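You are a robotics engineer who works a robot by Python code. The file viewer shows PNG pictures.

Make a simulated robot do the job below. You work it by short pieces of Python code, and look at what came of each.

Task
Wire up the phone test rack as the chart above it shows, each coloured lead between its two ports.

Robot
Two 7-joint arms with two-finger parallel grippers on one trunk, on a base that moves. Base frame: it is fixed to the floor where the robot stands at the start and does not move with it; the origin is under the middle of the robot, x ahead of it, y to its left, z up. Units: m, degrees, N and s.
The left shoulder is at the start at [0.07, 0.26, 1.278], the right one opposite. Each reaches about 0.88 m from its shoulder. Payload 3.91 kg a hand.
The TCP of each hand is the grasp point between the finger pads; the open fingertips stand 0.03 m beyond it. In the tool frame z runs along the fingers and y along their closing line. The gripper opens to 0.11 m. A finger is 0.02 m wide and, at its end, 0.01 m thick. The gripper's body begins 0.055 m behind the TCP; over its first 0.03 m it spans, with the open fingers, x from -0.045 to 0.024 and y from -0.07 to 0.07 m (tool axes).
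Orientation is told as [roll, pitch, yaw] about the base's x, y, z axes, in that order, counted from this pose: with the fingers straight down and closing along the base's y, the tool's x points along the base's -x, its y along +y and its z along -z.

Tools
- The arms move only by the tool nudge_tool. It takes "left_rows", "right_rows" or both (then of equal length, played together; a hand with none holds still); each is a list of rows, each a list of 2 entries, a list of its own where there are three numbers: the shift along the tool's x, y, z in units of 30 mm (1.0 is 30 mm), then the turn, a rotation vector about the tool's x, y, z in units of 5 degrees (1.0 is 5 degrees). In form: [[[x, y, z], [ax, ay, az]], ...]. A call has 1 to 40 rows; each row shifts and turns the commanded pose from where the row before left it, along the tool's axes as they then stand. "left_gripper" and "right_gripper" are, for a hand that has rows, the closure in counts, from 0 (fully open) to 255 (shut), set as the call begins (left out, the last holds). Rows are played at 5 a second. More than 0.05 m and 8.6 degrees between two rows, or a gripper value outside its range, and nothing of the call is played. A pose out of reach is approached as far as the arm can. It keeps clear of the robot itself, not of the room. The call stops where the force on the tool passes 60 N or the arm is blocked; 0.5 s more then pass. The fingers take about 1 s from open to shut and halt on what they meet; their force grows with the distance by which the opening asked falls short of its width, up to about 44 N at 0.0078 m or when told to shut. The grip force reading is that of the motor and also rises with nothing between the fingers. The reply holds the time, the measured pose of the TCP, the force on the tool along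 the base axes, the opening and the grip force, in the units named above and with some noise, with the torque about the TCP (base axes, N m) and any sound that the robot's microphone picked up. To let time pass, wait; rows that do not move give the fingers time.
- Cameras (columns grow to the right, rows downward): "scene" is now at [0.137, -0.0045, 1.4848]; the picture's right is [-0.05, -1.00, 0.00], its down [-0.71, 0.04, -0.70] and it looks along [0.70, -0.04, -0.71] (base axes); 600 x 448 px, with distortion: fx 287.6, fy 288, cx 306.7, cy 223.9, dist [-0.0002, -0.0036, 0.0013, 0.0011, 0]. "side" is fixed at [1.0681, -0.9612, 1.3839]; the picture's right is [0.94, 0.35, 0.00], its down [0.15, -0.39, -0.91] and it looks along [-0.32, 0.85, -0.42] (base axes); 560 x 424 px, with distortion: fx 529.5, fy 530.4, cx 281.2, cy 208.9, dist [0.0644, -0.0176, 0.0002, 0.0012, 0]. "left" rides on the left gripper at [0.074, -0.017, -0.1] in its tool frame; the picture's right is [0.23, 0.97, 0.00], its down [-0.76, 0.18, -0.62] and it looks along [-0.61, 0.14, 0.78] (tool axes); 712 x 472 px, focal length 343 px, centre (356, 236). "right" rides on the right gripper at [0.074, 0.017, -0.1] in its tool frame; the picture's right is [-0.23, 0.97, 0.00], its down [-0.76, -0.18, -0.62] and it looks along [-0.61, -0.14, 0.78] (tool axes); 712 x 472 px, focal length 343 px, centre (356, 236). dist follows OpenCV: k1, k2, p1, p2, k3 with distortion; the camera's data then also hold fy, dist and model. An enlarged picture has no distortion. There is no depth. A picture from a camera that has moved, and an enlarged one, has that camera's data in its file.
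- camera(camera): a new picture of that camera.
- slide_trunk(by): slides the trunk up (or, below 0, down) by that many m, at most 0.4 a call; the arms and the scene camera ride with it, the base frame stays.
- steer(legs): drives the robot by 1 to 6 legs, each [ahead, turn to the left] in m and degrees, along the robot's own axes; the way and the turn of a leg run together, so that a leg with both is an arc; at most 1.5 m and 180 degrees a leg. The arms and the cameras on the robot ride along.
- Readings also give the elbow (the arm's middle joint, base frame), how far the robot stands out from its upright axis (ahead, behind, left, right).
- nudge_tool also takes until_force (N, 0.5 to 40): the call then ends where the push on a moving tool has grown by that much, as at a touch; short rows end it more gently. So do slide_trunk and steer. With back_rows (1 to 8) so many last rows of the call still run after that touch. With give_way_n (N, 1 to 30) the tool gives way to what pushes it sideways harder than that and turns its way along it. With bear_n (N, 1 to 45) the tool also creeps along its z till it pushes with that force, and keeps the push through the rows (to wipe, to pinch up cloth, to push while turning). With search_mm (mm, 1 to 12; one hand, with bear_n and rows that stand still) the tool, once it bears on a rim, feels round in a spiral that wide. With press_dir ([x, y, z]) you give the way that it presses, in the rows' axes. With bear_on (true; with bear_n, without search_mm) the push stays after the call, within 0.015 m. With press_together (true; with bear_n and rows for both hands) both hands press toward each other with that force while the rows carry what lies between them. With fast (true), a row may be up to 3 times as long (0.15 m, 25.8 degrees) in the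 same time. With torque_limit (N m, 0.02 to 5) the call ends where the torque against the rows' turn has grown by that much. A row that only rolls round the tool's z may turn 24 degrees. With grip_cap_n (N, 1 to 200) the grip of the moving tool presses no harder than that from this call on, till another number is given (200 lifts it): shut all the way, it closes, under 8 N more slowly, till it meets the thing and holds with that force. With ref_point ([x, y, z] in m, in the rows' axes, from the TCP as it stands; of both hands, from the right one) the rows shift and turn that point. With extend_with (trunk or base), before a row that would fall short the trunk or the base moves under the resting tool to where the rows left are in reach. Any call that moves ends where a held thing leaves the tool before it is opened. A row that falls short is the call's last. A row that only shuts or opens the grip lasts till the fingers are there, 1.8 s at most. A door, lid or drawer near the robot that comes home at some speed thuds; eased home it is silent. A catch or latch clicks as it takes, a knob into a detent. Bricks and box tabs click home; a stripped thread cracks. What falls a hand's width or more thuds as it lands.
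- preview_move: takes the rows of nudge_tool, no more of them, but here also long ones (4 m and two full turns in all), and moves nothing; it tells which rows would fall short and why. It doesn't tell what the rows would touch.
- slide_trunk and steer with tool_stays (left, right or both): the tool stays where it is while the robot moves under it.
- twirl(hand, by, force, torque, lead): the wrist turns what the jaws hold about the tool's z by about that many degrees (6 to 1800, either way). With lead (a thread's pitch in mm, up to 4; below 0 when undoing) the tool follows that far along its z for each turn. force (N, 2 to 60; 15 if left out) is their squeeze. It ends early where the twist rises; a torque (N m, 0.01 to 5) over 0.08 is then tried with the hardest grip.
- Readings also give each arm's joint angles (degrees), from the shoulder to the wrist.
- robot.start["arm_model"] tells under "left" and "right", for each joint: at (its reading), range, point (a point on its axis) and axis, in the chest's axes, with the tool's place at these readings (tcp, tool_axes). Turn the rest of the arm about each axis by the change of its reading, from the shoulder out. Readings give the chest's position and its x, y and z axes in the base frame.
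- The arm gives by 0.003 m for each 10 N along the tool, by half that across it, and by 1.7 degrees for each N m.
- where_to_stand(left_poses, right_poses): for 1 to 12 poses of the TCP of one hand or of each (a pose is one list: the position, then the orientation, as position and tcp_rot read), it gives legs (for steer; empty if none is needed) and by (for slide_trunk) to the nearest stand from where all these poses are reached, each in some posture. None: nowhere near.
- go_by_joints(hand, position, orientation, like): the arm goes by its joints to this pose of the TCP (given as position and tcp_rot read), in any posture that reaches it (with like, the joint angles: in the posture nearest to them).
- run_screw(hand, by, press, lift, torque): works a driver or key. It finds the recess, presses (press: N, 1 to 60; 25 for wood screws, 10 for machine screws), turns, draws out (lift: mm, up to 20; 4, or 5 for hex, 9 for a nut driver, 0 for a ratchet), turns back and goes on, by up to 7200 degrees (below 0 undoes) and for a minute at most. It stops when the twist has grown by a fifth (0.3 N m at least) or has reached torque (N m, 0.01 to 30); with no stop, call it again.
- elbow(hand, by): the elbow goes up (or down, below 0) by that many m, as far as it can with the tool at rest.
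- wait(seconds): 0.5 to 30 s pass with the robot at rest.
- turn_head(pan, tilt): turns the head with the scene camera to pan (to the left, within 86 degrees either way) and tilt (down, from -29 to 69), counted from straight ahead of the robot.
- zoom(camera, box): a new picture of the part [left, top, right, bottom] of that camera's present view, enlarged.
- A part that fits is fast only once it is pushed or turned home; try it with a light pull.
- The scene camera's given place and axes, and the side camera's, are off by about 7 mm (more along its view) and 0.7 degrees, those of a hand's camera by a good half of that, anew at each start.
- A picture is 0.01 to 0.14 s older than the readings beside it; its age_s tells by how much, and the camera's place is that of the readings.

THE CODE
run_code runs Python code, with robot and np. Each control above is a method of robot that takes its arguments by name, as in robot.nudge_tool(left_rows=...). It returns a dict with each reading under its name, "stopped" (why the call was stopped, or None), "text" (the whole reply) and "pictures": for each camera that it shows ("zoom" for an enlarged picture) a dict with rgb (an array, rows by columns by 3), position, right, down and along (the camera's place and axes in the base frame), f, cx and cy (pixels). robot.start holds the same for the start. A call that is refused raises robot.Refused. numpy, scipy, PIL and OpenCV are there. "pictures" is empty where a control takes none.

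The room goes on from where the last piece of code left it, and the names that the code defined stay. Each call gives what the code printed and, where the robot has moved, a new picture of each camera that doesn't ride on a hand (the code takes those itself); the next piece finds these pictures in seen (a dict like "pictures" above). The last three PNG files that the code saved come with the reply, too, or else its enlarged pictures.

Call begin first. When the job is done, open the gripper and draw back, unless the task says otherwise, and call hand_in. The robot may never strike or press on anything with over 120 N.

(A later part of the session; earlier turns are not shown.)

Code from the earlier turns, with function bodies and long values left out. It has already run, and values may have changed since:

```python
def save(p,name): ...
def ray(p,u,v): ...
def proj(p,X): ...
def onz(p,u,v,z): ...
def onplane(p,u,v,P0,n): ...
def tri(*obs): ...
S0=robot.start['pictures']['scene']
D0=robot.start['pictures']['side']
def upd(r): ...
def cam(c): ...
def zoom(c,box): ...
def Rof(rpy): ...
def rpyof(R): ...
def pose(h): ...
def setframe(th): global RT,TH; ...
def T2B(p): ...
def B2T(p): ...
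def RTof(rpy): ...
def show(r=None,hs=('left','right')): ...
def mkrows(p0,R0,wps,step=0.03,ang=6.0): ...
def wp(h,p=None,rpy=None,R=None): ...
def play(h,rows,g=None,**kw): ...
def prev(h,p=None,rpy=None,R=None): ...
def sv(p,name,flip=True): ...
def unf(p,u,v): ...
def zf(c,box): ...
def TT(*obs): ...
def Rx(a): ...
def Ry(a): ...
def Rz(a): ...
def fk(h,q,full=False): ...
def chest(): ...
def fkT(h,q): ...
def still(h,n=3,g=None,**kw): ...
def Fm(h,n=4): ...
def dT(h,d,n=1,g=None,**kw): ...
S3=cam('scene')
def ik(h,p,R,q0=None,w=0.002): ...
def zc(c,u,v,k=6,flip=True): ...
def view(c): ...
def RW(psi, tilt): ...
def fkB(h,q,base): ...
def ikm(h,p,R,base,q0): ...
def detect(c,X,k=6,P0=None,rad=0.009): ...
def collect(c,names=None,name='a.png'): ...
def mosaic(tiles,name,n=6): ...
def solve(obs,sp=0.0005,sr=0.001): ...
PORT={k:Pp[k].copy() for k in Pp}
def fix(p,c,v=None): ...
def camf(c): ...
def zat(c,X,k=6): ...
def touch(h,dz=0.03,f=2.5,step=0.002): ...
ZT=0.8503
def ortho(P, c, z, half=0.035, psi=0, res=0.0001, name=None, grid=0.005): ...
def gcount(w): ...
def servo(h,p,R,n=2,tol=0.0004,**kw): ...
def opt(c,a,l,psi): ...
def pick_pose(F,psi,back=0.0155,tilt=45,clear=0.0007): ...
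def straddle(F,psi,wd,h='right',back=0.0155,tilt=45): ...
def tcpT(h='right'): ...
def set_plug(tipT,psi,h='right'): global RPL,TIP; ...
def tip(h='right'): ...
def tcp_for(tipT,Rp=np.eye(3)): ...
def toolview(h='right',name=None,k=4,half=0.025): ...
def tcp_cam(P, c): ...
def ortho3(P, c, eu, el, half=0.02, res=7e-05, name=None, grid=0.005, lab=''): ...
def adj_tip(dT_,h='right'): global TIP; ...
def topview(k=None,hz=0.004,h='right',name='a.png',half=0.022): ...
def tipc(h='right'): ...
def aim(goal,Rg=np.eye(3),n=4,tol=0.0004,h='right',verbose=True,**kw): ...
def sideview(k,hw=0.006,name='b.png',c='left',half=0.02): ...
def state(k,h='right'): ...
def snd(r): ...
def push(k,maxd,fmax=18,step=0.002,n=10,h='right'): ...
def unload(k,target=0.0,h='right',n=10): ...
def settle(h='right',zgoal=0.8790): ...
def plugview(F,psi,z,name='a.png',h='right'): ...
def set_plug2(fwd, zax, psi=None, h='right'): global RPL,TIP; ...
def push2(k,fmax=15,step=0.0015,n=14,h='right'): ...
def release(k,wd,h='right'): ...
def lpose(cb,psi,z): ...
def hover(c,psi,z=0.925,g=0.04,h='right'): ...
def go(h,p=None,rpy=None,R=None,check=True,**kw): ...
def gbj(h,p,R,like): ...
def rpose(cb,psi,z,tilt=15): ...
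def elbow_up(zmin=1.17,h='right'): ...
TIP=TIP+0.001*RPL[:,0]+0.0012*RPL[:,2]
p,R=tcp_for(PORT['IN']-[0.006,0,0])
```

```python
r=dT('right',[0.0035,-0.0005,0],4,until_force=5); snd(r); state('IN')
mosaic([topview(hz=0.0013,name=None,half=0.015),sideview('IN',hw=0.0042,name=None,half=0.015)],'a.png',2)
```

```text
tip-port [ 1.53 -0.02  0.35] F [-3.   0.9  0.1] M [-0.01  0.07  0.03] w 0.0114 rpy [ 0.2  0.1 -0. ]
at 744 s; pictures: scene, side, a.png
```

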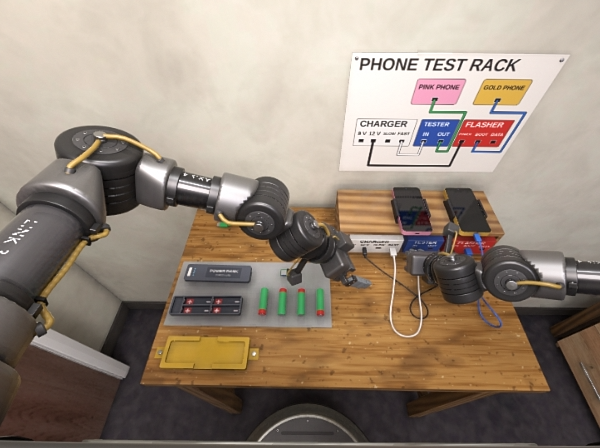

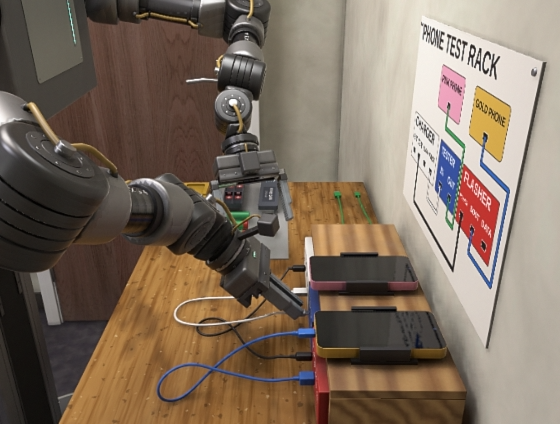

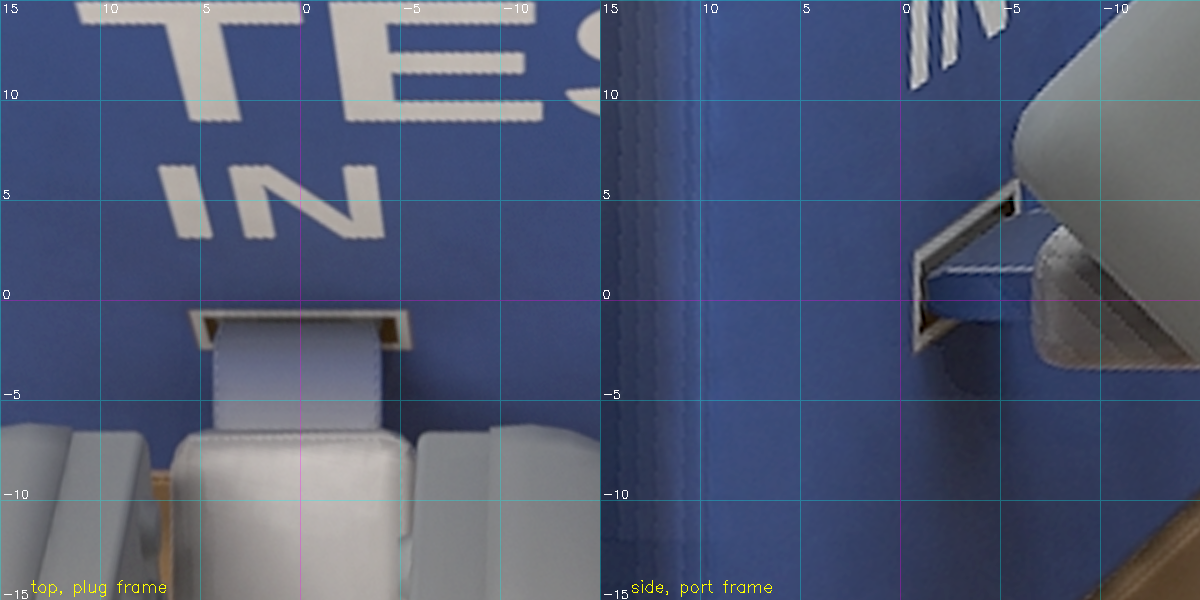

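```python
ok=push2('IN',fmax=15,n=10); print(ok)
mosaic([topview(hz=0.0013,name=None,half=0.015),sideview('IN',hw=0.006,name=None,half=0.015)],'a.png',2)
if ok:
    release('IN',0.022); elbow_up()
    sv(zat('left',PORT['IN']-[0.012,0,0],4),'b.png'); sv(zat('right',PORT['IN']-[0.012,0,0],3),'c.png',False)
```

```text
tip-port [ 1.52 -0.02  0.35] F [-3.   0.5  0.3] M [-0.01  0.08  0.  ] w 0.0114 rpy [ 0.2  0.1 -0. ]
tip-port [ 1.1 -1.4  1.5] F [-4.5  0.3  0.4]
tip-port [ 1.5 -1.5  1.6] F [-6.   0.8  0.5]
tip-port [ 2.8 -0.9  1.4] F [-7.5  1.2 -0.8]
tip-port [ 2.3 -1.   0.7] F [-9.   1.3 -0.6]
tip-port [ 3.  -1.   0.7] F [-11.1   0.8   1.3]
>> heard: snap
tip-port [ 5.8 -1.3  0.1] F [-8.6  0.8  0.6]
tip-port [ 6.4 -0.6  0.5] F [-11.4   0.3   1. ]
True
tip-port [ 6.64 -0.6  -0.8 ] F [ 2.7 -0.4  0.8] M [-0.02 -0.1   0.04] w 0.0114 rpy [ 0.2 -0.3 -0.1]
tip-port [ 6.11 -0.89  0.1 ] F [-0.  -1.9  1. ] M [-0.02 -0.03 -0.05] w 0.0114 rpy [ 0.1 -0.  -0.2]
right T [ 0.6426 -0.5859  0.9434] rpyT [ -0.1  45.3 179.7] F_T [0.7 0.9 0.4] w 0.0223 gf 0.0 q [64.7, 53.8, -102.9, 124.5, -24.1, -67.7, -59.4] elb [ 0.444 -0.853  1.206]
base T [ 0.145  -0.3099] 0.8 chest z 1.321 t 771.3
at 771 s; pictures: scene, side, a.png, b.png, c.png
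```

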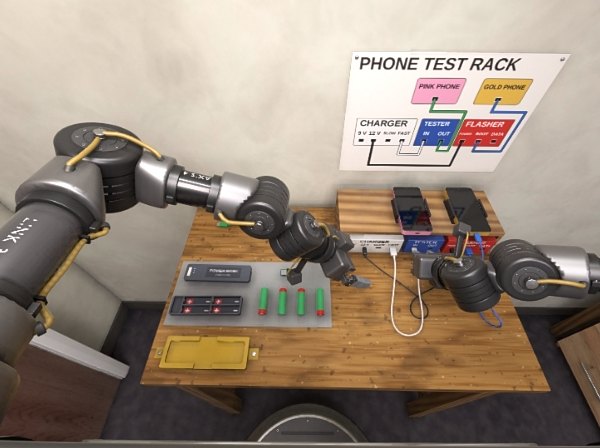

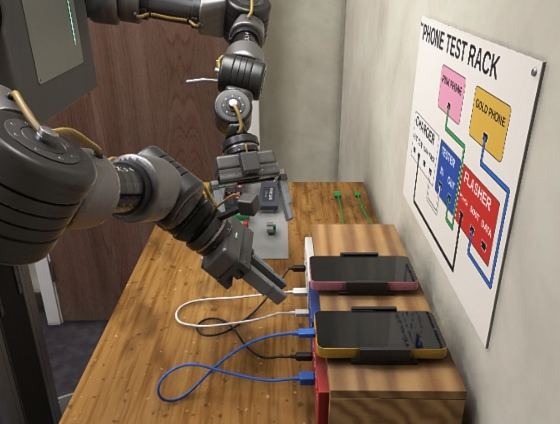

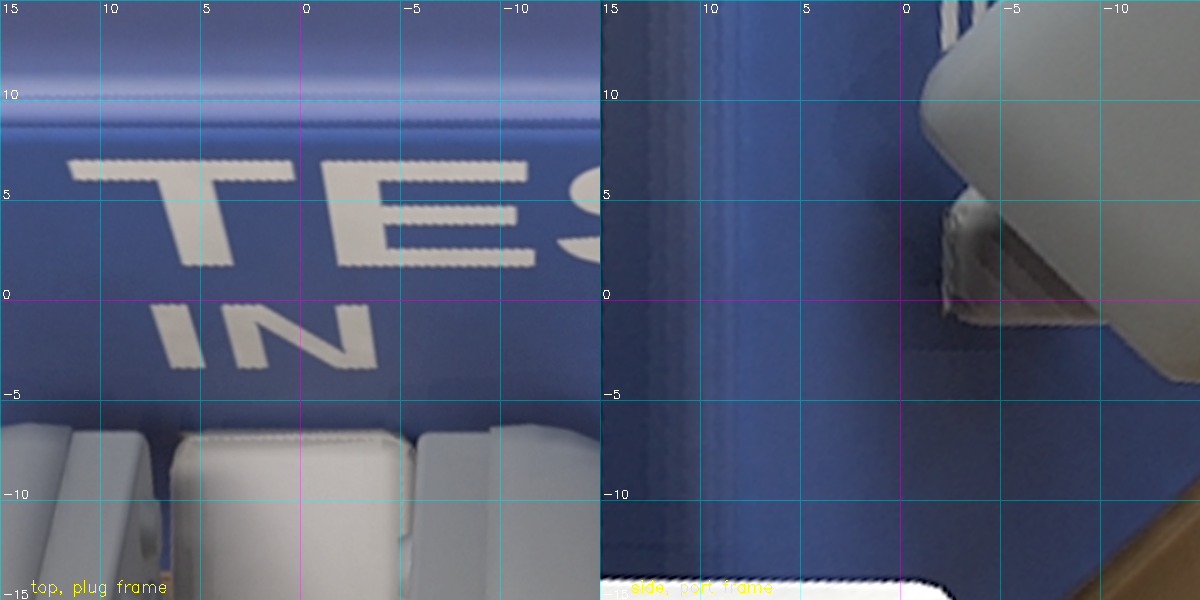

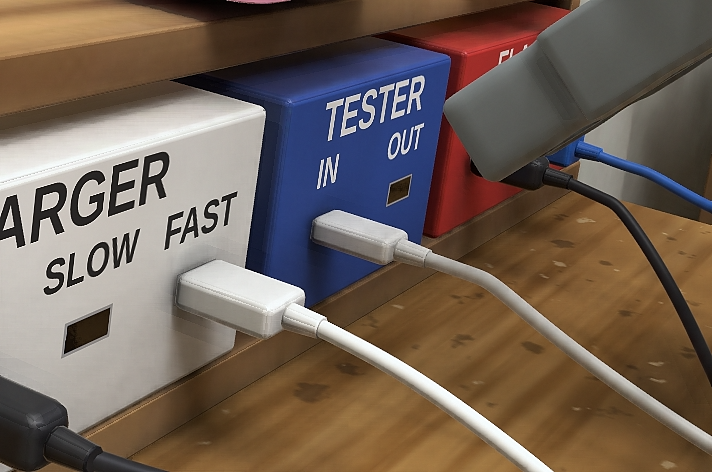

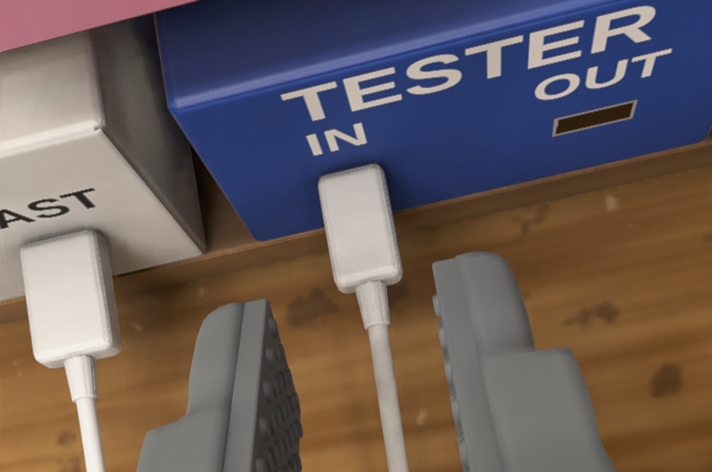

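```python
r=go('right',[0.60,-0.60,1.04],R=RW(40,45)); elbow_up()
r=go('left',[0.62,-0.25,1.06],[0,-20,-75])
r=go('left',[0.70,-0.08,1.05],[0,0,-140])
r=go('left',[0.73,-0.10,1.02],R=RW(0,30)); still('left',2)
LG=camf('left'); ortho(LG,[0.81,-0.13],0.854,half=0.14,res=0.0004,grid=0.02,name='a.png'); sv(LG,'b.png',False)
r=go('left',[0.60,-0.05,1.15],[0,0,-120])
r=go('left',[0.54,-0.05,1.20],[0,0,-90])
S=cam('scene')
print('chart screw R',TT((S,567,59),(S0,441,35),(D0,534,72)), 'L',TT((S,357,58),(S0,316,49),(S3,283,102)))
```

```text
right T [ 0.6001 -0.602   1.0395] rpyT [   0.2   45.2 -139.6] F_T [0.  0.3 0.1] w 0.0223 gf 0.1 q [76.3, 75.1, -98.8, 133.2, -27.9, -24.0, -91.4] elb [ 0.345 -0.925  1.284]
base T [ 0.145  -0.3099] 0.8 chest z 1.321 t 773.2
left T [ 0.6201 -0.2496  1.0595] rpyT [ -0.1 -20.3 -75.2] F_T [0.5 0.3 0.7] w 0.1096 gf 0.0 q [102.9, 20.4, -111.1, 114.2, -50.6, -1.4, 107.0] elb [0.572 0.061 1.388]
base T [ 0.145  -0.3099] 0.8 chest z 1.3178 t 774.8
left T [ 0.6989 -0.0799  1.0491] rpyT [   0.2    0.  -140. ] F_T [-0.3  0.1 -0.8] w 0.1096 gf 0.1 q [108.3, 23.8, -125.0, 95.2, -61.3, 14.3, 19.3] elb [0.556 0.083 1.413]
base T [ 0.145  -0.3099] 0.8 chest z 1.3176 t 777.8
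left T [ 0.7312 -0.0996  1.0202] rpyT [ -0.3  29.6 180. ] F_T [ 0.2 -0.2  1.5] w 0.1096 gf 0.0 q [102.5, 25.7, -124.3, 107.9, -53.4, -26.8, -12.6] elb [0.558 0.093 1.38 ]
base T [ 0.145  -0.3099] 0.8 chest z 1.3205 t 780.1
left T [ 0.5988 -0.0497  1.1506] rpyT [   0.4    0.2 -120. ] F_T [-1.1 -1.1 -0.1] w 0.1096 gf 0.0 q [122.3, 36.3, -117.3, 121.7, -70.5, 17.6, 51.5] elb [0.486 0.159 1.48 ]
base T [ 0.145  -0.3099] 0.8 chest z 1.3191 t 783.5
left T [ 0.54   -0.0498  1.1979] rpyT [  0.    0.1 -90.2] F_T [-0.2 -0.6  0.4] w 0.1096 gf 0.1 q [130.3, 39.7, -112.3, 133.5, -72.3, 25.2, 90.8] elb [0.452 0.172 1.512]
base T [ 0.145  -0.3099] 0.8 chest z 1.318 t 785.2
chart screw R (array([ 0.8754, -0.8045,  1.2834]), [0.0063, 0.0067, 0.0129]) L (array([ 0.874 , -0.4007,  1.2793]), [0.0031, 0.0009, 0.0023])
at 785 s; pictures: scene, side, a.png, b.png
```

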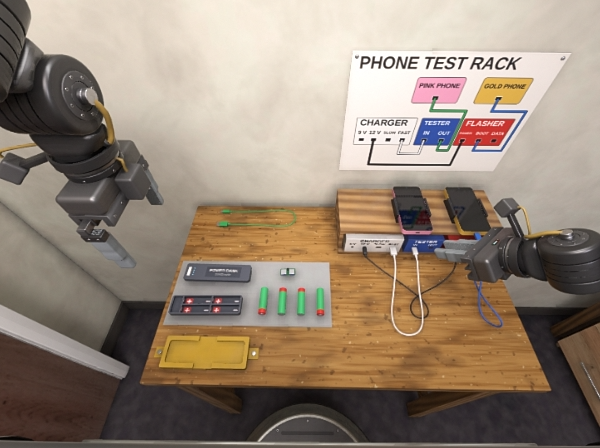

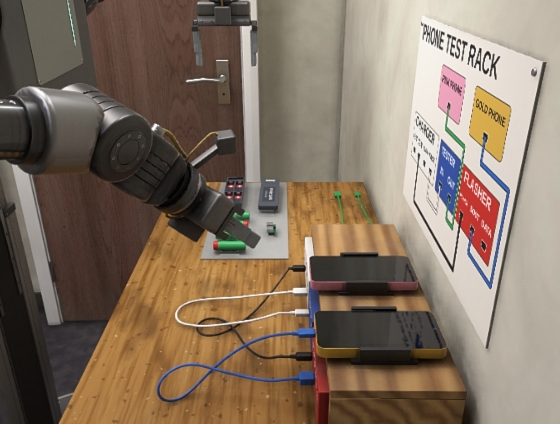

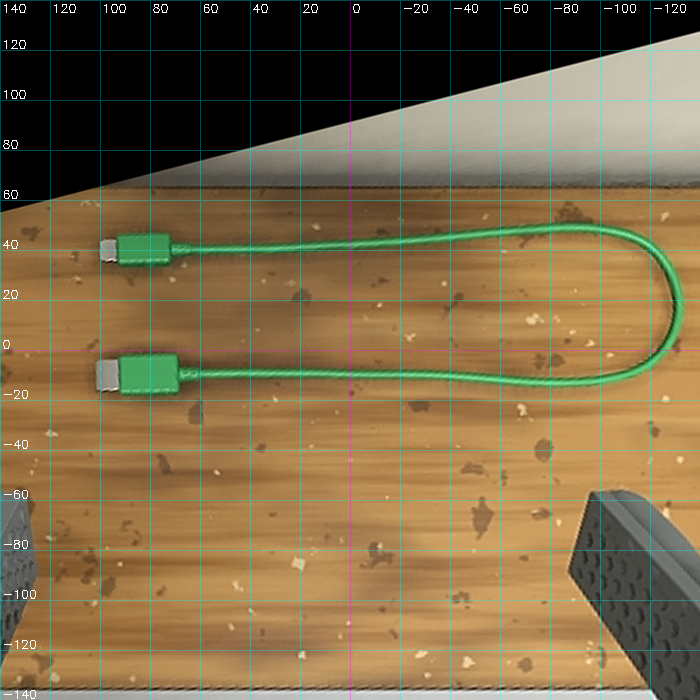

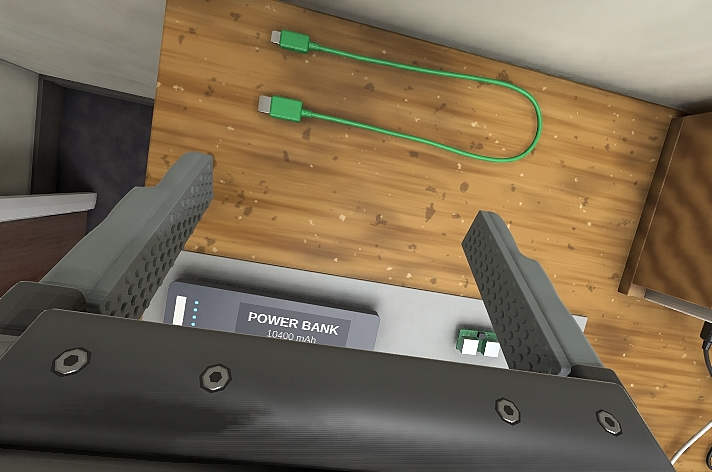

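```python
print(ikm('right',np.array([0.795,-0.067,0.879]),RW(70,45),(0.144,-0.311,1.28,30),np.array([70,30,-105,80,-20,-10,-95.])))
r=go('right',[0.58,-0.62,1.10],R=RW(45,40))
r=upd(robot.steer(legs=[[0,29.5]])); show(r)
r=upd(robot.slide_trunk(by=-0.03))
c=np.array([0.800,-0.037])
r=go('right',[0.74,-0.17,1.02],R=RW(70,45),step=0.02,g=gcount(0.036))
p,R=pick_pose(c,70,0.02); p[2]=0.925; r=go('right',p,R=R,step=0.012,until_force=4); still('right',2)
plugview(c,90,0.858); sv(cam('right'),'b.png',False)
```

```text
(array([ 68.,  27., -94.,  75., -24., -15., -97.]), np.float64(0.0), 50, array([ 0.69, -0.46,  1.15]))
right T [ 0.579  -0.6189  1.0986] rpyT [  -0.4   40.  -135.3] F_T [0.3 0.4 0.6] w 0.0223 gf 0.0 q [88.9, 78.9, -92.5, 137.6, -48.2, -11.0, -80.6] elb [ 0.326 -0.936  1.313]
base T [ 0.145  -0.3099] 0.8 chest z 1.3179 t 786.2
left T [0.3571 0.1125 1.1978] rpyT [ -0.1  -0.3 -59.9] F_T [-0.   0.4  0.5] w 0.1096 gf 0.2 q [130.2, 40.0, -112.3, 133.3, -72.2, 25.2, 90.8] elb [0.169 0.264 1.506]
right T [ 0.6763 -0.3597  1.0989] rpyT [  -0.5   39.9 -105.1] F_T [0.5 0.4 0.5] w 0.0223 gf 0.1 q [88.8, 78.9, -92.4, 137.5, -48.3, -10.9, -80.6] elb [ 0.616 -0.76   1.314]
base T [ 0.1466 -0.3107] 31.0 chest z 1.3185 t 788.2
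right T [ 0.7416 -0.1683  1.0205] rpyT [   0.1   44.7 -110.1] F_T [ 1.  -0.2 -0.2] w 0.036 gf 0.0 q [80.4, 47.4, -93.1, 112.9, -38.8, -25.3, -78.3] elb [ 0.707 -0.578  1.245]
base T [ 0.1466 -0.3107] 31.0 chest z 1.2905 t 791.9
right T [ 0.7865 -0.0701  0.9255] rpyT [   0.    45.4 -110.1] F_T [ 0.4  0.5 -0.8] w 0.036 gf 0.1 q [71.4, 30.5, -94.4, 83.2, -26.9, -18.5, -91.9] elb [ 0.703 -0.476  1.18 ]
base T [ 0.1466 -0.3107] 31.0 chest z 1.2905 t 798.6
at 799 s; pictures: scene, side, a.png, b.png
```

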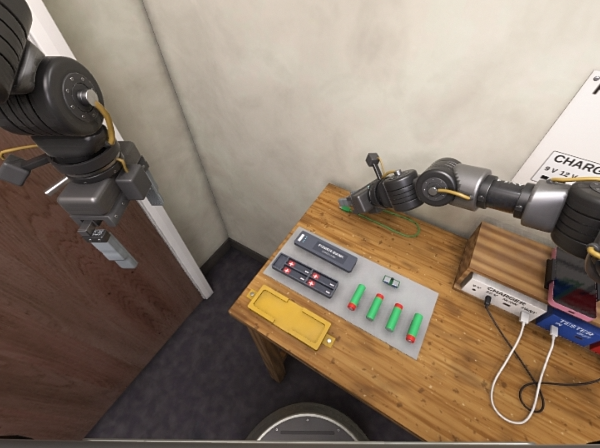

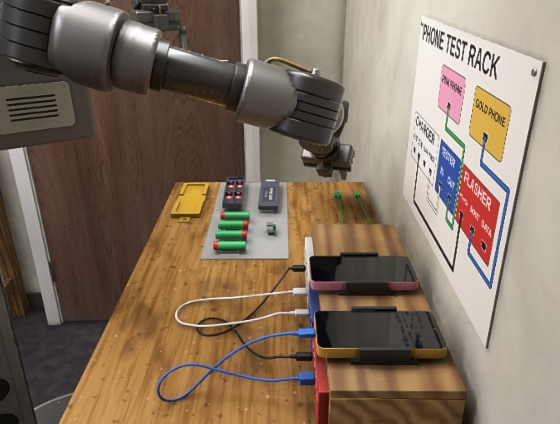

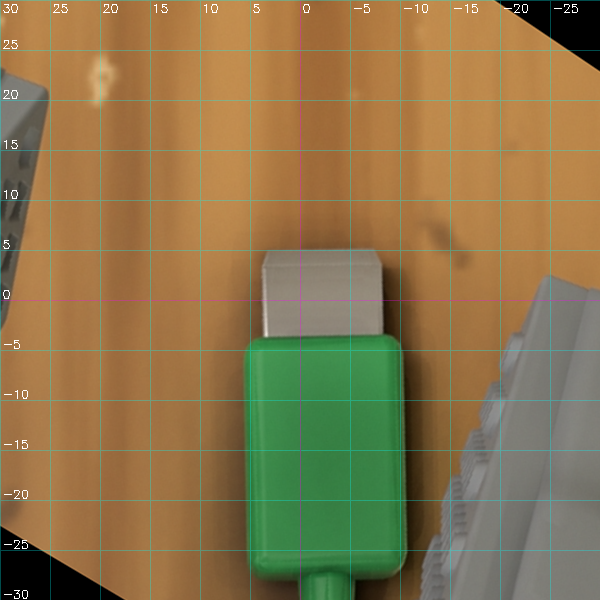

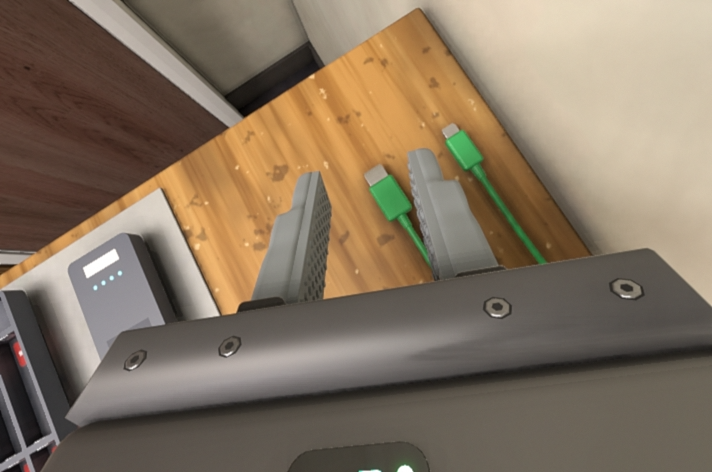

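```python
gpnt=opt(c,-3.5-17,-2.3,90); psi=72; F=gpnt+0.017*Rz(psi)[:2,0]
p,R=straddle(F,psi,0.034,back=0.0170); settle(zgoal=0.8778); plugview(F,psi,0.858)
r=still('right',3,g=gcount(0.02)); r=still('right',5,g=255); show(r,['right'])
set_plug2(0.0265,ZT+0.004); topview(hz=0.00225,name='b.png');
```

```text
right T [ 0.7988 -0.0697  0.8807] rpyT [  -0.1   45.1 -108.1] F_T [-0.1  0.  -0.1] w 0.0341 gf 0.1 q [67.8, 27.9, -95.9, 74.1, -22.3, -12.5, -97.9] elb [ 0.692 -0.464  1.157]
base T [ 0.1466 -0.3107] 31.0 chest z 1.2905 t 805.2
aim [ 0.7979 -0.0709  0.8793]
settled [ 0.7982 -0.0712  0.8783] [-0.01 -0.76  2.4 ]
right T [ 0.798  -0.0716  0.8783] rpyT [  -0.1   45.2 -108.1] F_T [-0.1  0.4  2. ] w 0.0147 gf 44.0 q [67.4, 28.0, -95.9, 74.1, -21.7, -12.4, -98.2] elb [ 0.69  -0.466  1.152]
base T [ 0.1466 -0.3107] 31.0 chest z 1.2916 t 814.0
TIP [11.3407  1.5    46.1734] corner z 0.85045868625277 psi 71.71326268970034
at 814 s; pictures: scene, side, a.png, b.png
```

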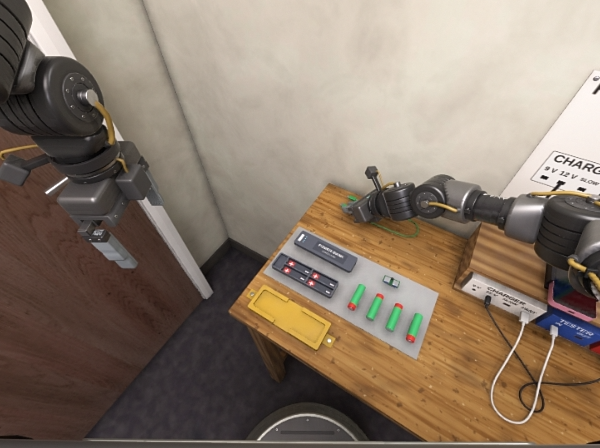

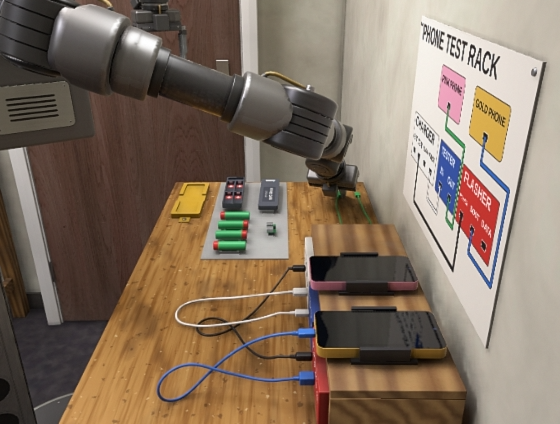

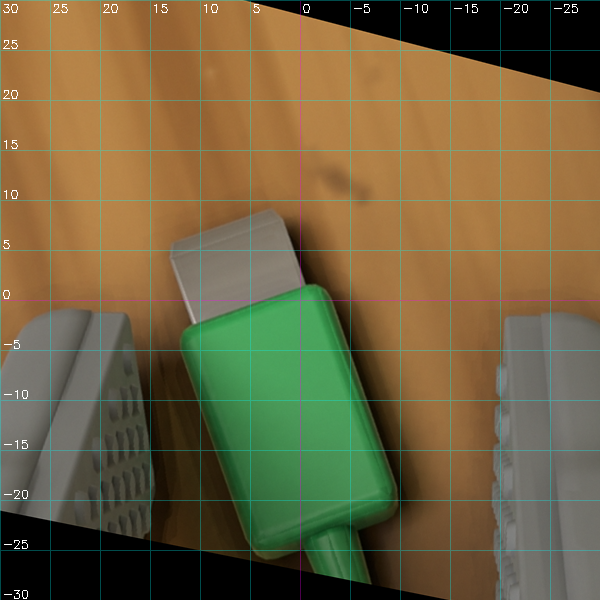

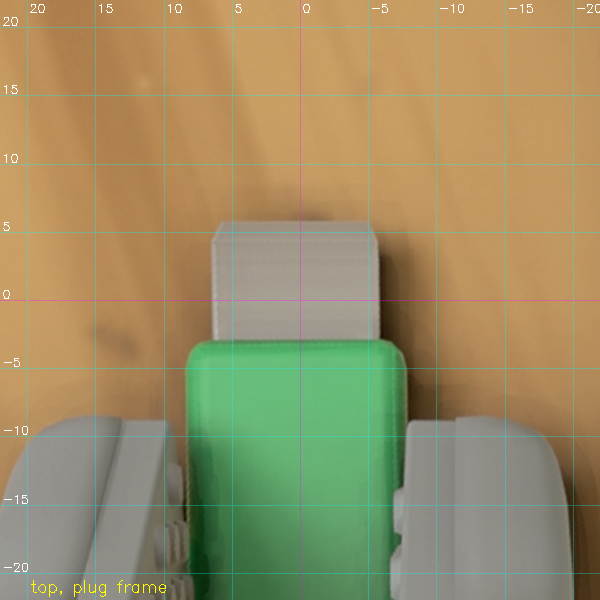

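```python
dT('right',[0,0,0.0004]); r=still('right',4,g=gcount(0.0185))
r=dT('right',Rz(72)@np.array([0.0058,0,0]),4); still('right',2)
r=still('right',5,g=255); show(r,['right'])
set_plug2(0.0265,ZT+0.004); topview(hz=0.00225,name='b.png');
```

```text
right T [ 0.8008 -0.0653  0.8782] rpyT [  -0.1   45.4 -108.3] F_T [ 0.3 -0.6  3.6] w 0.0145 gf 44.3 q [67.5, 27.2, -95.9, 72.8, -21.8, -12.0, -98.3] elb [ 0.691 -0.461  1.154]
base T [ 0.1466 -0.3107] 31.0 chest z 1.2916 t 818.5
TIP [10.6576  1.5    46.8425] corner z 0.8514439988284818 psi 71.70662568473189
at 819 s; pictures: scene, side, b.png
```

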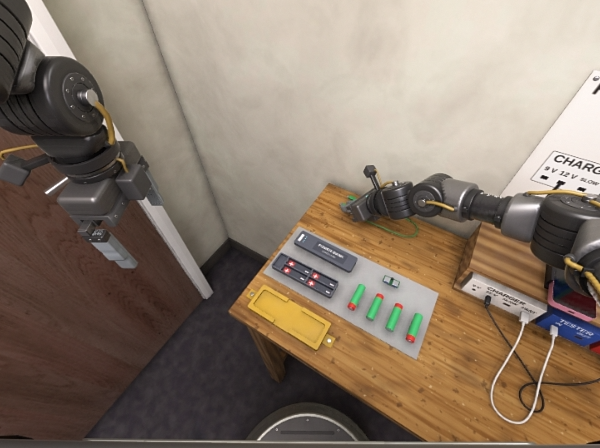

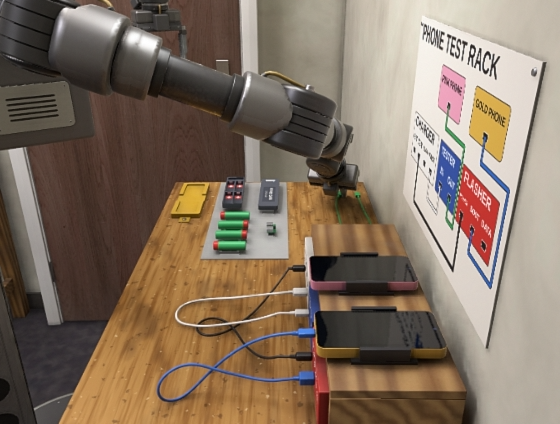

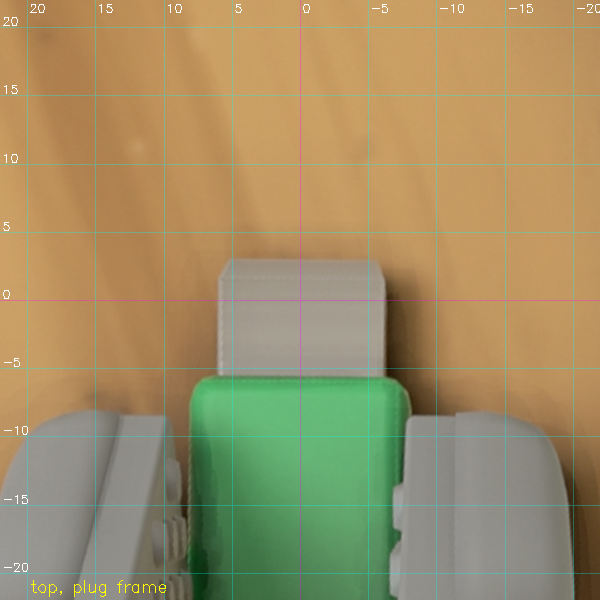

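```python
TIP=TIP+0.0032*RPL[:,0]+0.0006*RPL[:,2]
p,R=tcpT(); r=go('right',p+[-0.02,-0.02,0.12],R=R,step=0.01)
r=go('right',[0.75,-0.13,1.18],R=RW(72,45),step=0.012)
r=go('right',[0.73,-0.15,1.32],R=RW(72,45),step=0.008)
r=upd(robot.slide_trunk(by=0.13)); show(r,['right']); upd(robot.wait(seconds=1))
```

```text
right T [ 0.7798 -0.0843  0.9972] rpyT [   0.1   45.3 -108.1] F_T [-0.3  0.3  0.1] w 0.0145 gf 43.8 q [79.0, 34.9, -93.1, 92.8, -35.1, -18.3, -85.3] elb [ 0.714 -0.499  1.226]
base T [ 0.1466 -0.3107] 31.0 chest z 1.2891 t 821.5
right T [ 0.7485 -0.1309  1.1813] rpyT [   0.    44.6 -108.2] F_T [-0.7  0.3  0. ] w 0.0145 gf 43.8 q [100.3, 41.5, -87.4, 109.5, -56.6, -10.4, -63.4] elb [ 0.711 -0.541  1.343]
base T [ 0.1466 -0.3107] 31.0 chest z 1.2885 t 825.3
right T [ 0.7318 -0.1498  1.3189] rpyT [   0.1   45.5 -107.8] F_T [ 0.  -0.9 -0.5] w 0.0145 gf 44.1 q [114.6, 40.8, -80.6, 107.1, -68.4, 3.2, -57.2] elb [ 0.688 -0.549  1.421]
base T [ 0.1466 -0.3107] 31.0 chest z 1.2885 t 829.6
right T [ 0.7312 -0.1496  1.4467] rpyT [   0.    45.5 -107.8] F_T [-0.8  0.3 -0.1] w 0.0145 gf 43.7 q [115.1, 40.8, -81.4, 107.2, -67.7, 3.4, -57.0] elb [ 0.69  -0.551  1.554]
base T [ 0.1466 -0.3107] 31.0 chest z 1.418 t 831.8
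at 833 s; pictures: scene, side
```

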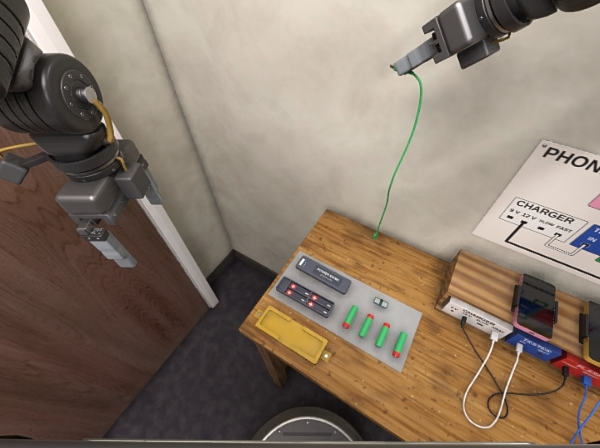

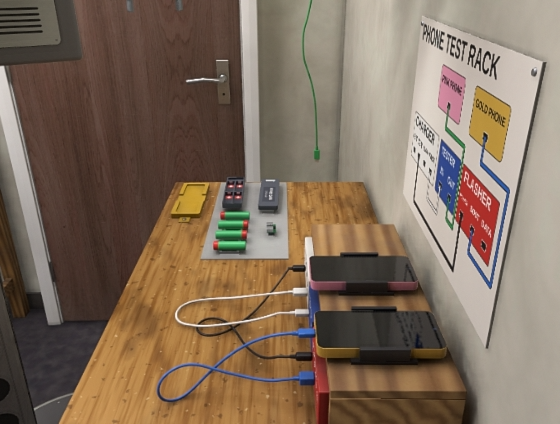

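```python
r=go('right',[0.62,-0.14,1.445],R=RW(90,45),step=0.008)
r=upd(robot.steer(legs=[[0,-31]])); show(r)
r=upd(robot.slide_trunk(by=-0.085)); upd(robot.wait(seconds=2.5)); show(r,['right'])
X=np.array([0.57,-0.46,0.90])
save(zat('scene',X,5),'a.png'); save(zat('side',X,3),'b.png')
```

```text
right T [ 0.6203 -0.1407  1.4458] rpyT [ -0.4  44.9 -90. ] F_T [-0.1  0.6  0.7] w 0.0145 gf 44.0 q [114.3, 39.3, -75.6, 119.7, -64.5, 9.9, -55.5] elb [ 0.692 -0.54   1.555]
base T [ 0.1466 -0.3107] 31.0 chest z 1.4181 t 838.0
left T [ 0.5476 -0.0599  1.2978] rpyT [ -0.1  -0.3 -91.4] F_T [-0.4  0.8 -0.2] w 0.1096 gf 0.0 q [130.2, 40.0, -112.2, 133.3, -72.3, 25.3, 90.8] elb [0.464 0.166 1.61 ]
right T [ 0.6402 -0.4133  1.4437] rpyT [  -0.3   44.9 -121.6] F_T [0.3 0.7 0.1] w 0.0145 gf 43.9 q [114.2, 39.2, -75.6, 119.8, -64.6, 9.8, -55.4] elb [ 0.491 -0.789  1.55 ]
base T [ 0.15   -0.3099] -0.8 chest z 1.4171 t 840.2
right T [ 0.639  -0.4142  1.3598] rpyT [  -0.2   45.  -121.6] F_T [-0.1  0.  -0.7] w 0.0145 gf 43.8 q [114.2, 39.2, -75.7, 119.8, -64.5, 9.8, -55.4] elb [ 0.49  -0.792  1.465]
base T [ 0.15   -0.3099] -0.7 chest z 1.3322 t 844.5
at 845 s; pictures: scene, side, a.png, b.png
```

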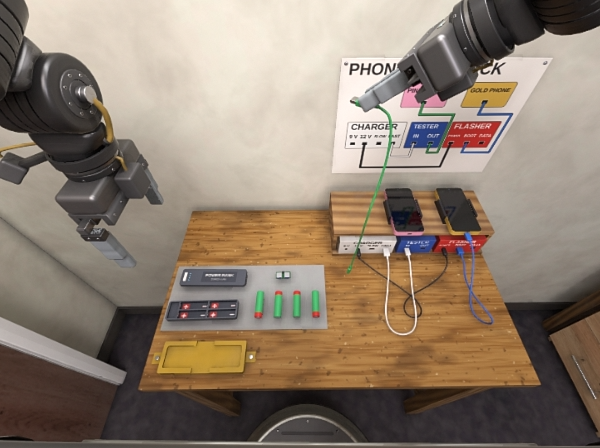

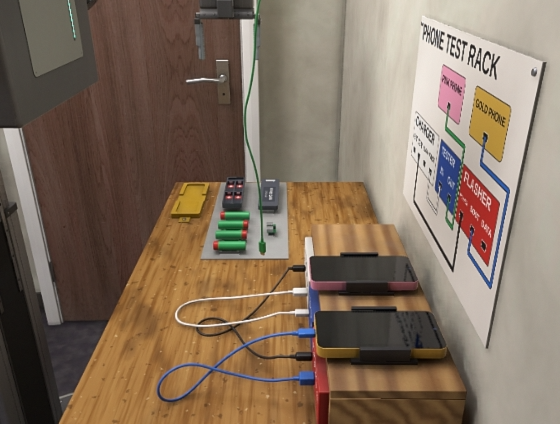

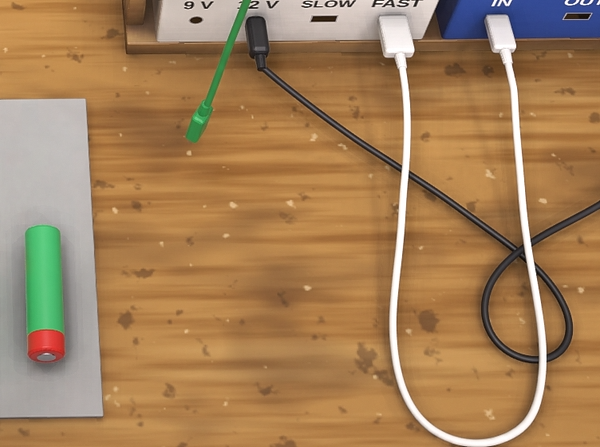

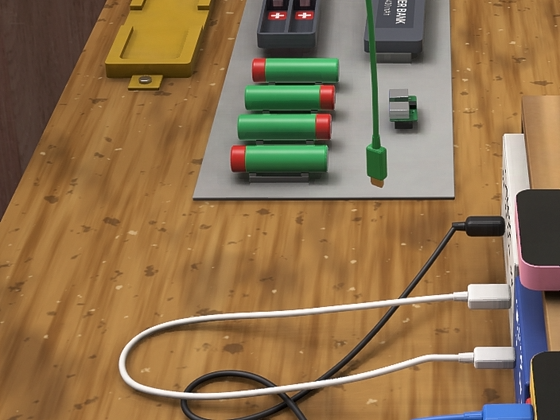

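```python
r=go('right',[0.575,-0.405,1.352],R=RW(72,38),step=0.005,ang=2); upd(robot.wait(seconds=2))
r=go('right',[0.575,-0.41,1.322],R=RW(72,38),step=0.005)
r=go('right',[0.575,-0.52,1.25],R=RW(72,35),step=0.008)
save(zat('scene',[0.56,-0.50,0.87],4),'a.png')
r=go('right',[0.58,-0.62,1.10],R=RW(60,38),step=0.01)
r=go('right',[0.60,-0.64,1.00],R=RW(25,45),step=0.01,ang=4)
save(zat('scene',[0.56,-0.55,0.87],3),'b.png')
```

```text
right T [ 0.5746 -0.4056  1.3508] rpyT [  -0.1   37.9 -108. ] F_T [ 0.  -0.2 -0.4] w 0.0145 gf 43.9 q [116.2, 37.9, -73.4, 124.7, -66.1, 21.0, -58.5] elb [ 0.489 -0.788  1.481]
base T [ 0.15   -0.3099] -0.7 chest z 1.3322 t 850.7
right T [ 0.5753 -0.4096  1.3215] rpyT [  -0.1   37.9 -108.1] F_T [-0.4  0.1  0. ] w 0.0145 gf 44.1 q [112.8, 39.1, -74.2, 127.7, -65.2, 17.3, -58.9] elb [ 0.494 -0.791  1.46 ]
base T [ 0.15   -0.3099] -0.7 chest z 1.3322 t 854.4
right T [ 0.5748 -0.5207  1.25  ] rpyT [   0.1   35.4 -107.9] F_T [ 0.9 -0.2 -0.3] w 0.0145 gf 43.6 q [105.4, 57.0, -78.0, 132.1, -65.9, 18.2, -76.1] elb [ 0.428 -0.876  1.401]
base T [ 0.15   -0.3099] -0.7 chest z 1.3326 t 858.4
right T [ 0.5802 -0.6212  1.1006] rpyT [  -0.2   37.9 -120.2] F_T [0.8 0.2 0.7] w 0.0145 gf 44.3 q [83.3, 74.8, -86.8, 129.3, -51.0, 1.3, -97.0] elb [ 0.333 -0.932  1.32 ]
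base T [ 0.15   -0.3099] -0.7 chest z 1.3324 t 862.5
right T [ 0.5993 -0.6402  0.9997] rpyT [   0.3   44.8 -154.9] F_T [ 0.8  0.8 -0.3] w 0.0145 gf 43.9 q [60.1, 73.8, -92.7, 129.4, -18.2, -35.5, -92.6] elb [ 0.321 -0.931  1.265]
base T [ 0.15   -0.3099] -0.7 chest z 1.3324 t 865.0
at 865 s; pictures: scene, side, a.png, b.png
```

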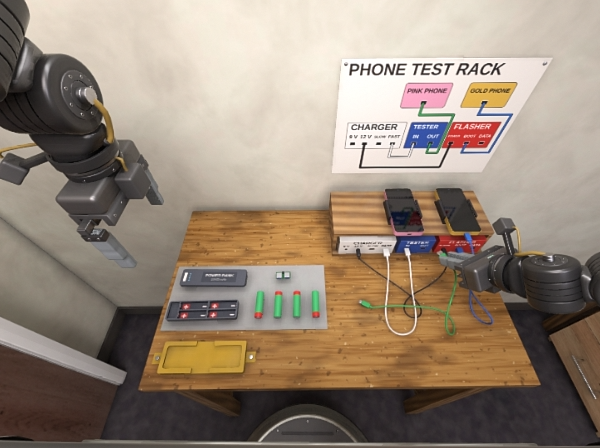

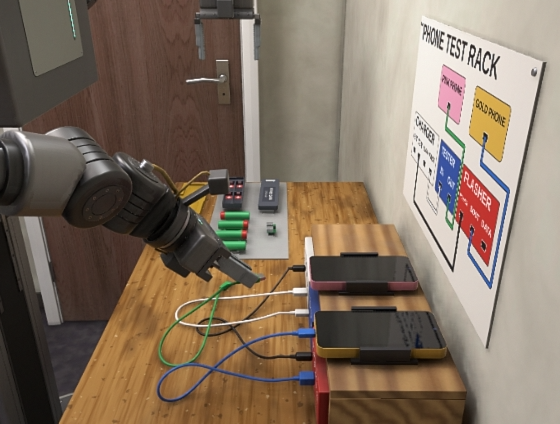

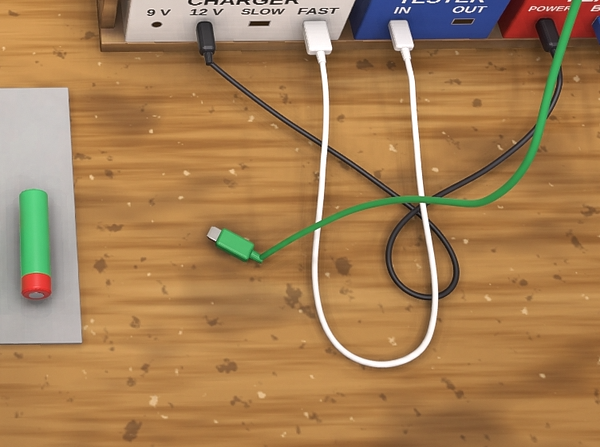

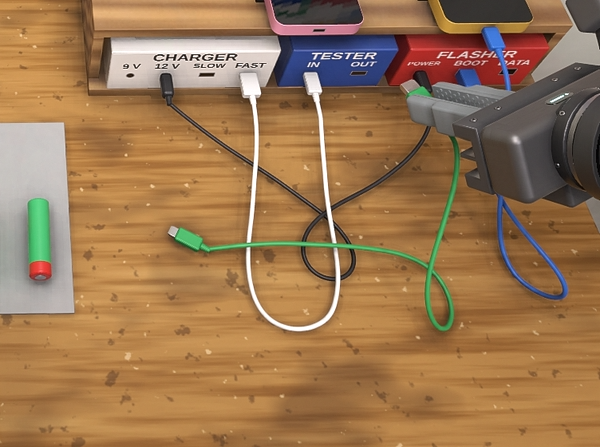

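```python
p,R=tcp_for(PORT['OUT']-[0.03,0,-0.03]); r=go('right',p,R=R,step=0.01,ang=4); elbow_up()
r=go('left',[0.60,-0.28,1.08],[0,-28,-75])
r=go('left',[0.615,-0.45,0.985],[0,-40,-70])
p,R=tcp_for(PORT['OUT']-[0.006,0,0]); r=go('right',p,R=R,step=0.005,until_force=4); still('right',3)
mosaic([topview('OUT',hz=0.00225,name=None,half=0.015),sideview('OUT',hw=0.006,name=None,half=0.015)],'a.png',2); sv(cam('left'),'b.png')
```

```text
right T [ 0.6339 -0.6294  0.9408] rpyT [ -0.2  45.2 179.9] F_T [ 0.  -0.8 -0.4] w 0.0145 gf 43.7 q [54.8, 59.9, -96.5, 122.4, -7.9, -61.3, -80.3] elb [ 0.383 -0.887  1.204]
base T [ 0.15   -0.3099] -0.7 chest z 1.3325 t 866.9
left T [ 0.5998 -0.2795  1.0804] rpyT [ -0.1 -27.8 -74.8] F_T [ 0.  -0.2  0.2] w 0.1096 gf 0.1 q [99.2, 23.2, -107.1, 120.7, -48.2, -9.6, 110.2] elb [0.578 0.067 1.383]
base T [ 0.15   -0.3099] -0.7 chest z 1.3336 t 869.2
left T [ 0.6154 -0.452   0.9857] rpyT [  0.1 -40.2 -70.2] F_T [ 0.   0.1 -0.3] w 0.1096 gf 0.0 q [80.8, 3.2, -108.8, 97.4, -31.9, -24.7, 101.7] elb [ 0.591 -0.065  1.265]
base T [ 0.15   -0.3099] -0.7 chest z 1.3351 t 871.3
right T [ 0.6566 -0.6314  0.9097] rpyT [ -0.2  45.5 179.9] F_T [ 0.5 -0.7 -0.2] w 0.0145 gf 43.9 q [52.7, 56.5, -97.0, 114.3, -2.7, -56.8, -84.4] elb [ 0.389 -0.873  1.191]
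base T [ 0.15   -0.3099] -0.7 chest z 1.3351 t 873.4
port seen - model [ 0.     -0.5135 -2.3055]
tip-port [-7.5881  0.0078 -0.7667] plug rpy [ 0.09  0.02 -0.11]
left: port seen - model [ 0.     -1.4221 -0.99  ]
at 874 s; pictures: scene, side, a.png, b.png
```

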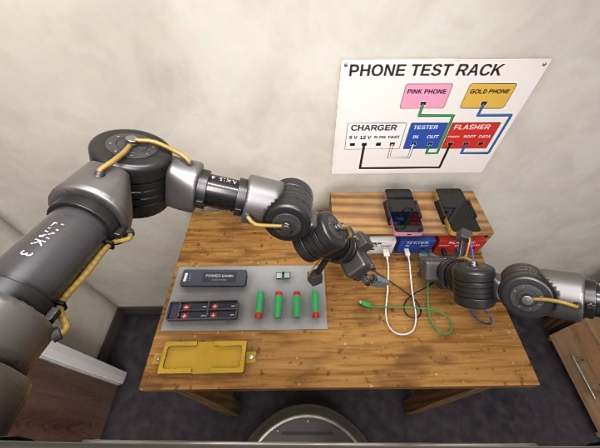

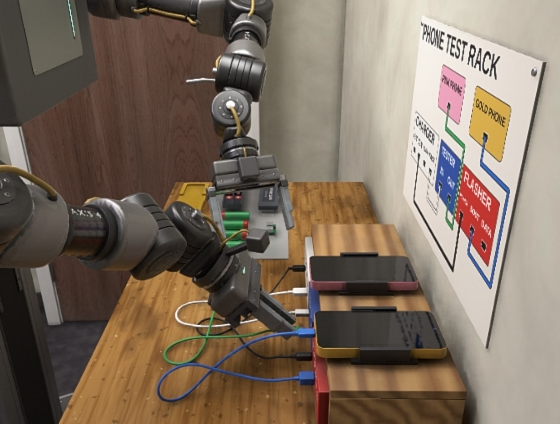

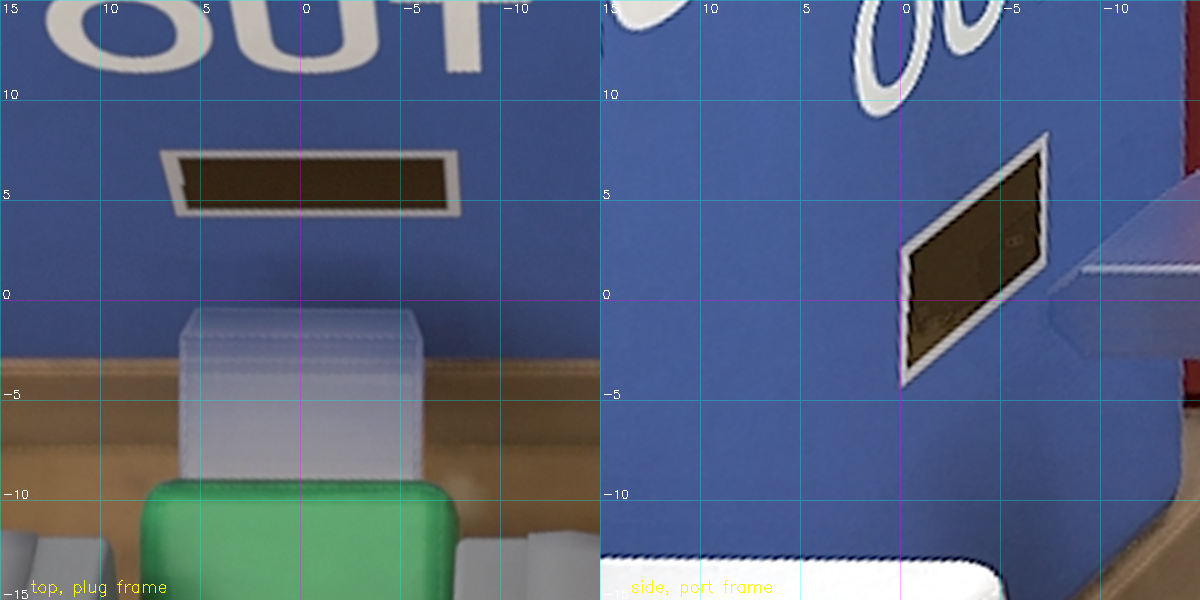

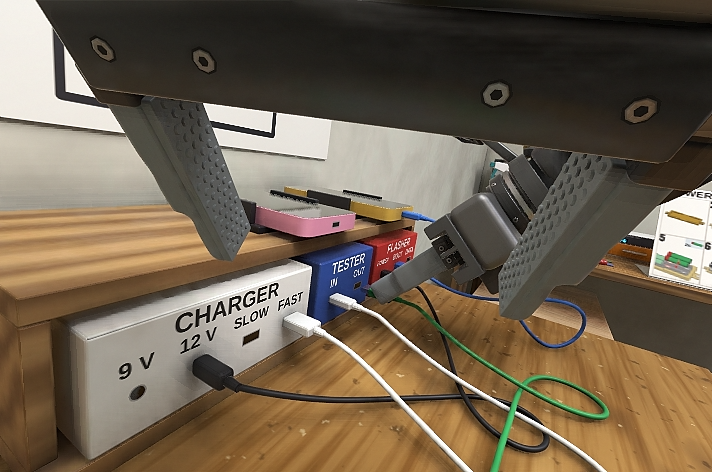

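```python
r=dT('right',[0.004,-0.0004,0],3)
r=dT('right',[0.0055,0,0],6,until_force=5); snd(r); state('OUT')
mosaic([topview(hz=0.00225,name=None,half=0.015),sideview('OUT',hw=0.006,name=None,half=0.015)],'a.png',2)
```

```text
tip-port [2.3  0.72 0.04] F [-2.  -0.3  0.6] M [0.   0.06 0.03] w 0.0145 rpy [ 0.   0.1 -0.1]
at 877 s; pictures: scene, side, a.png
```

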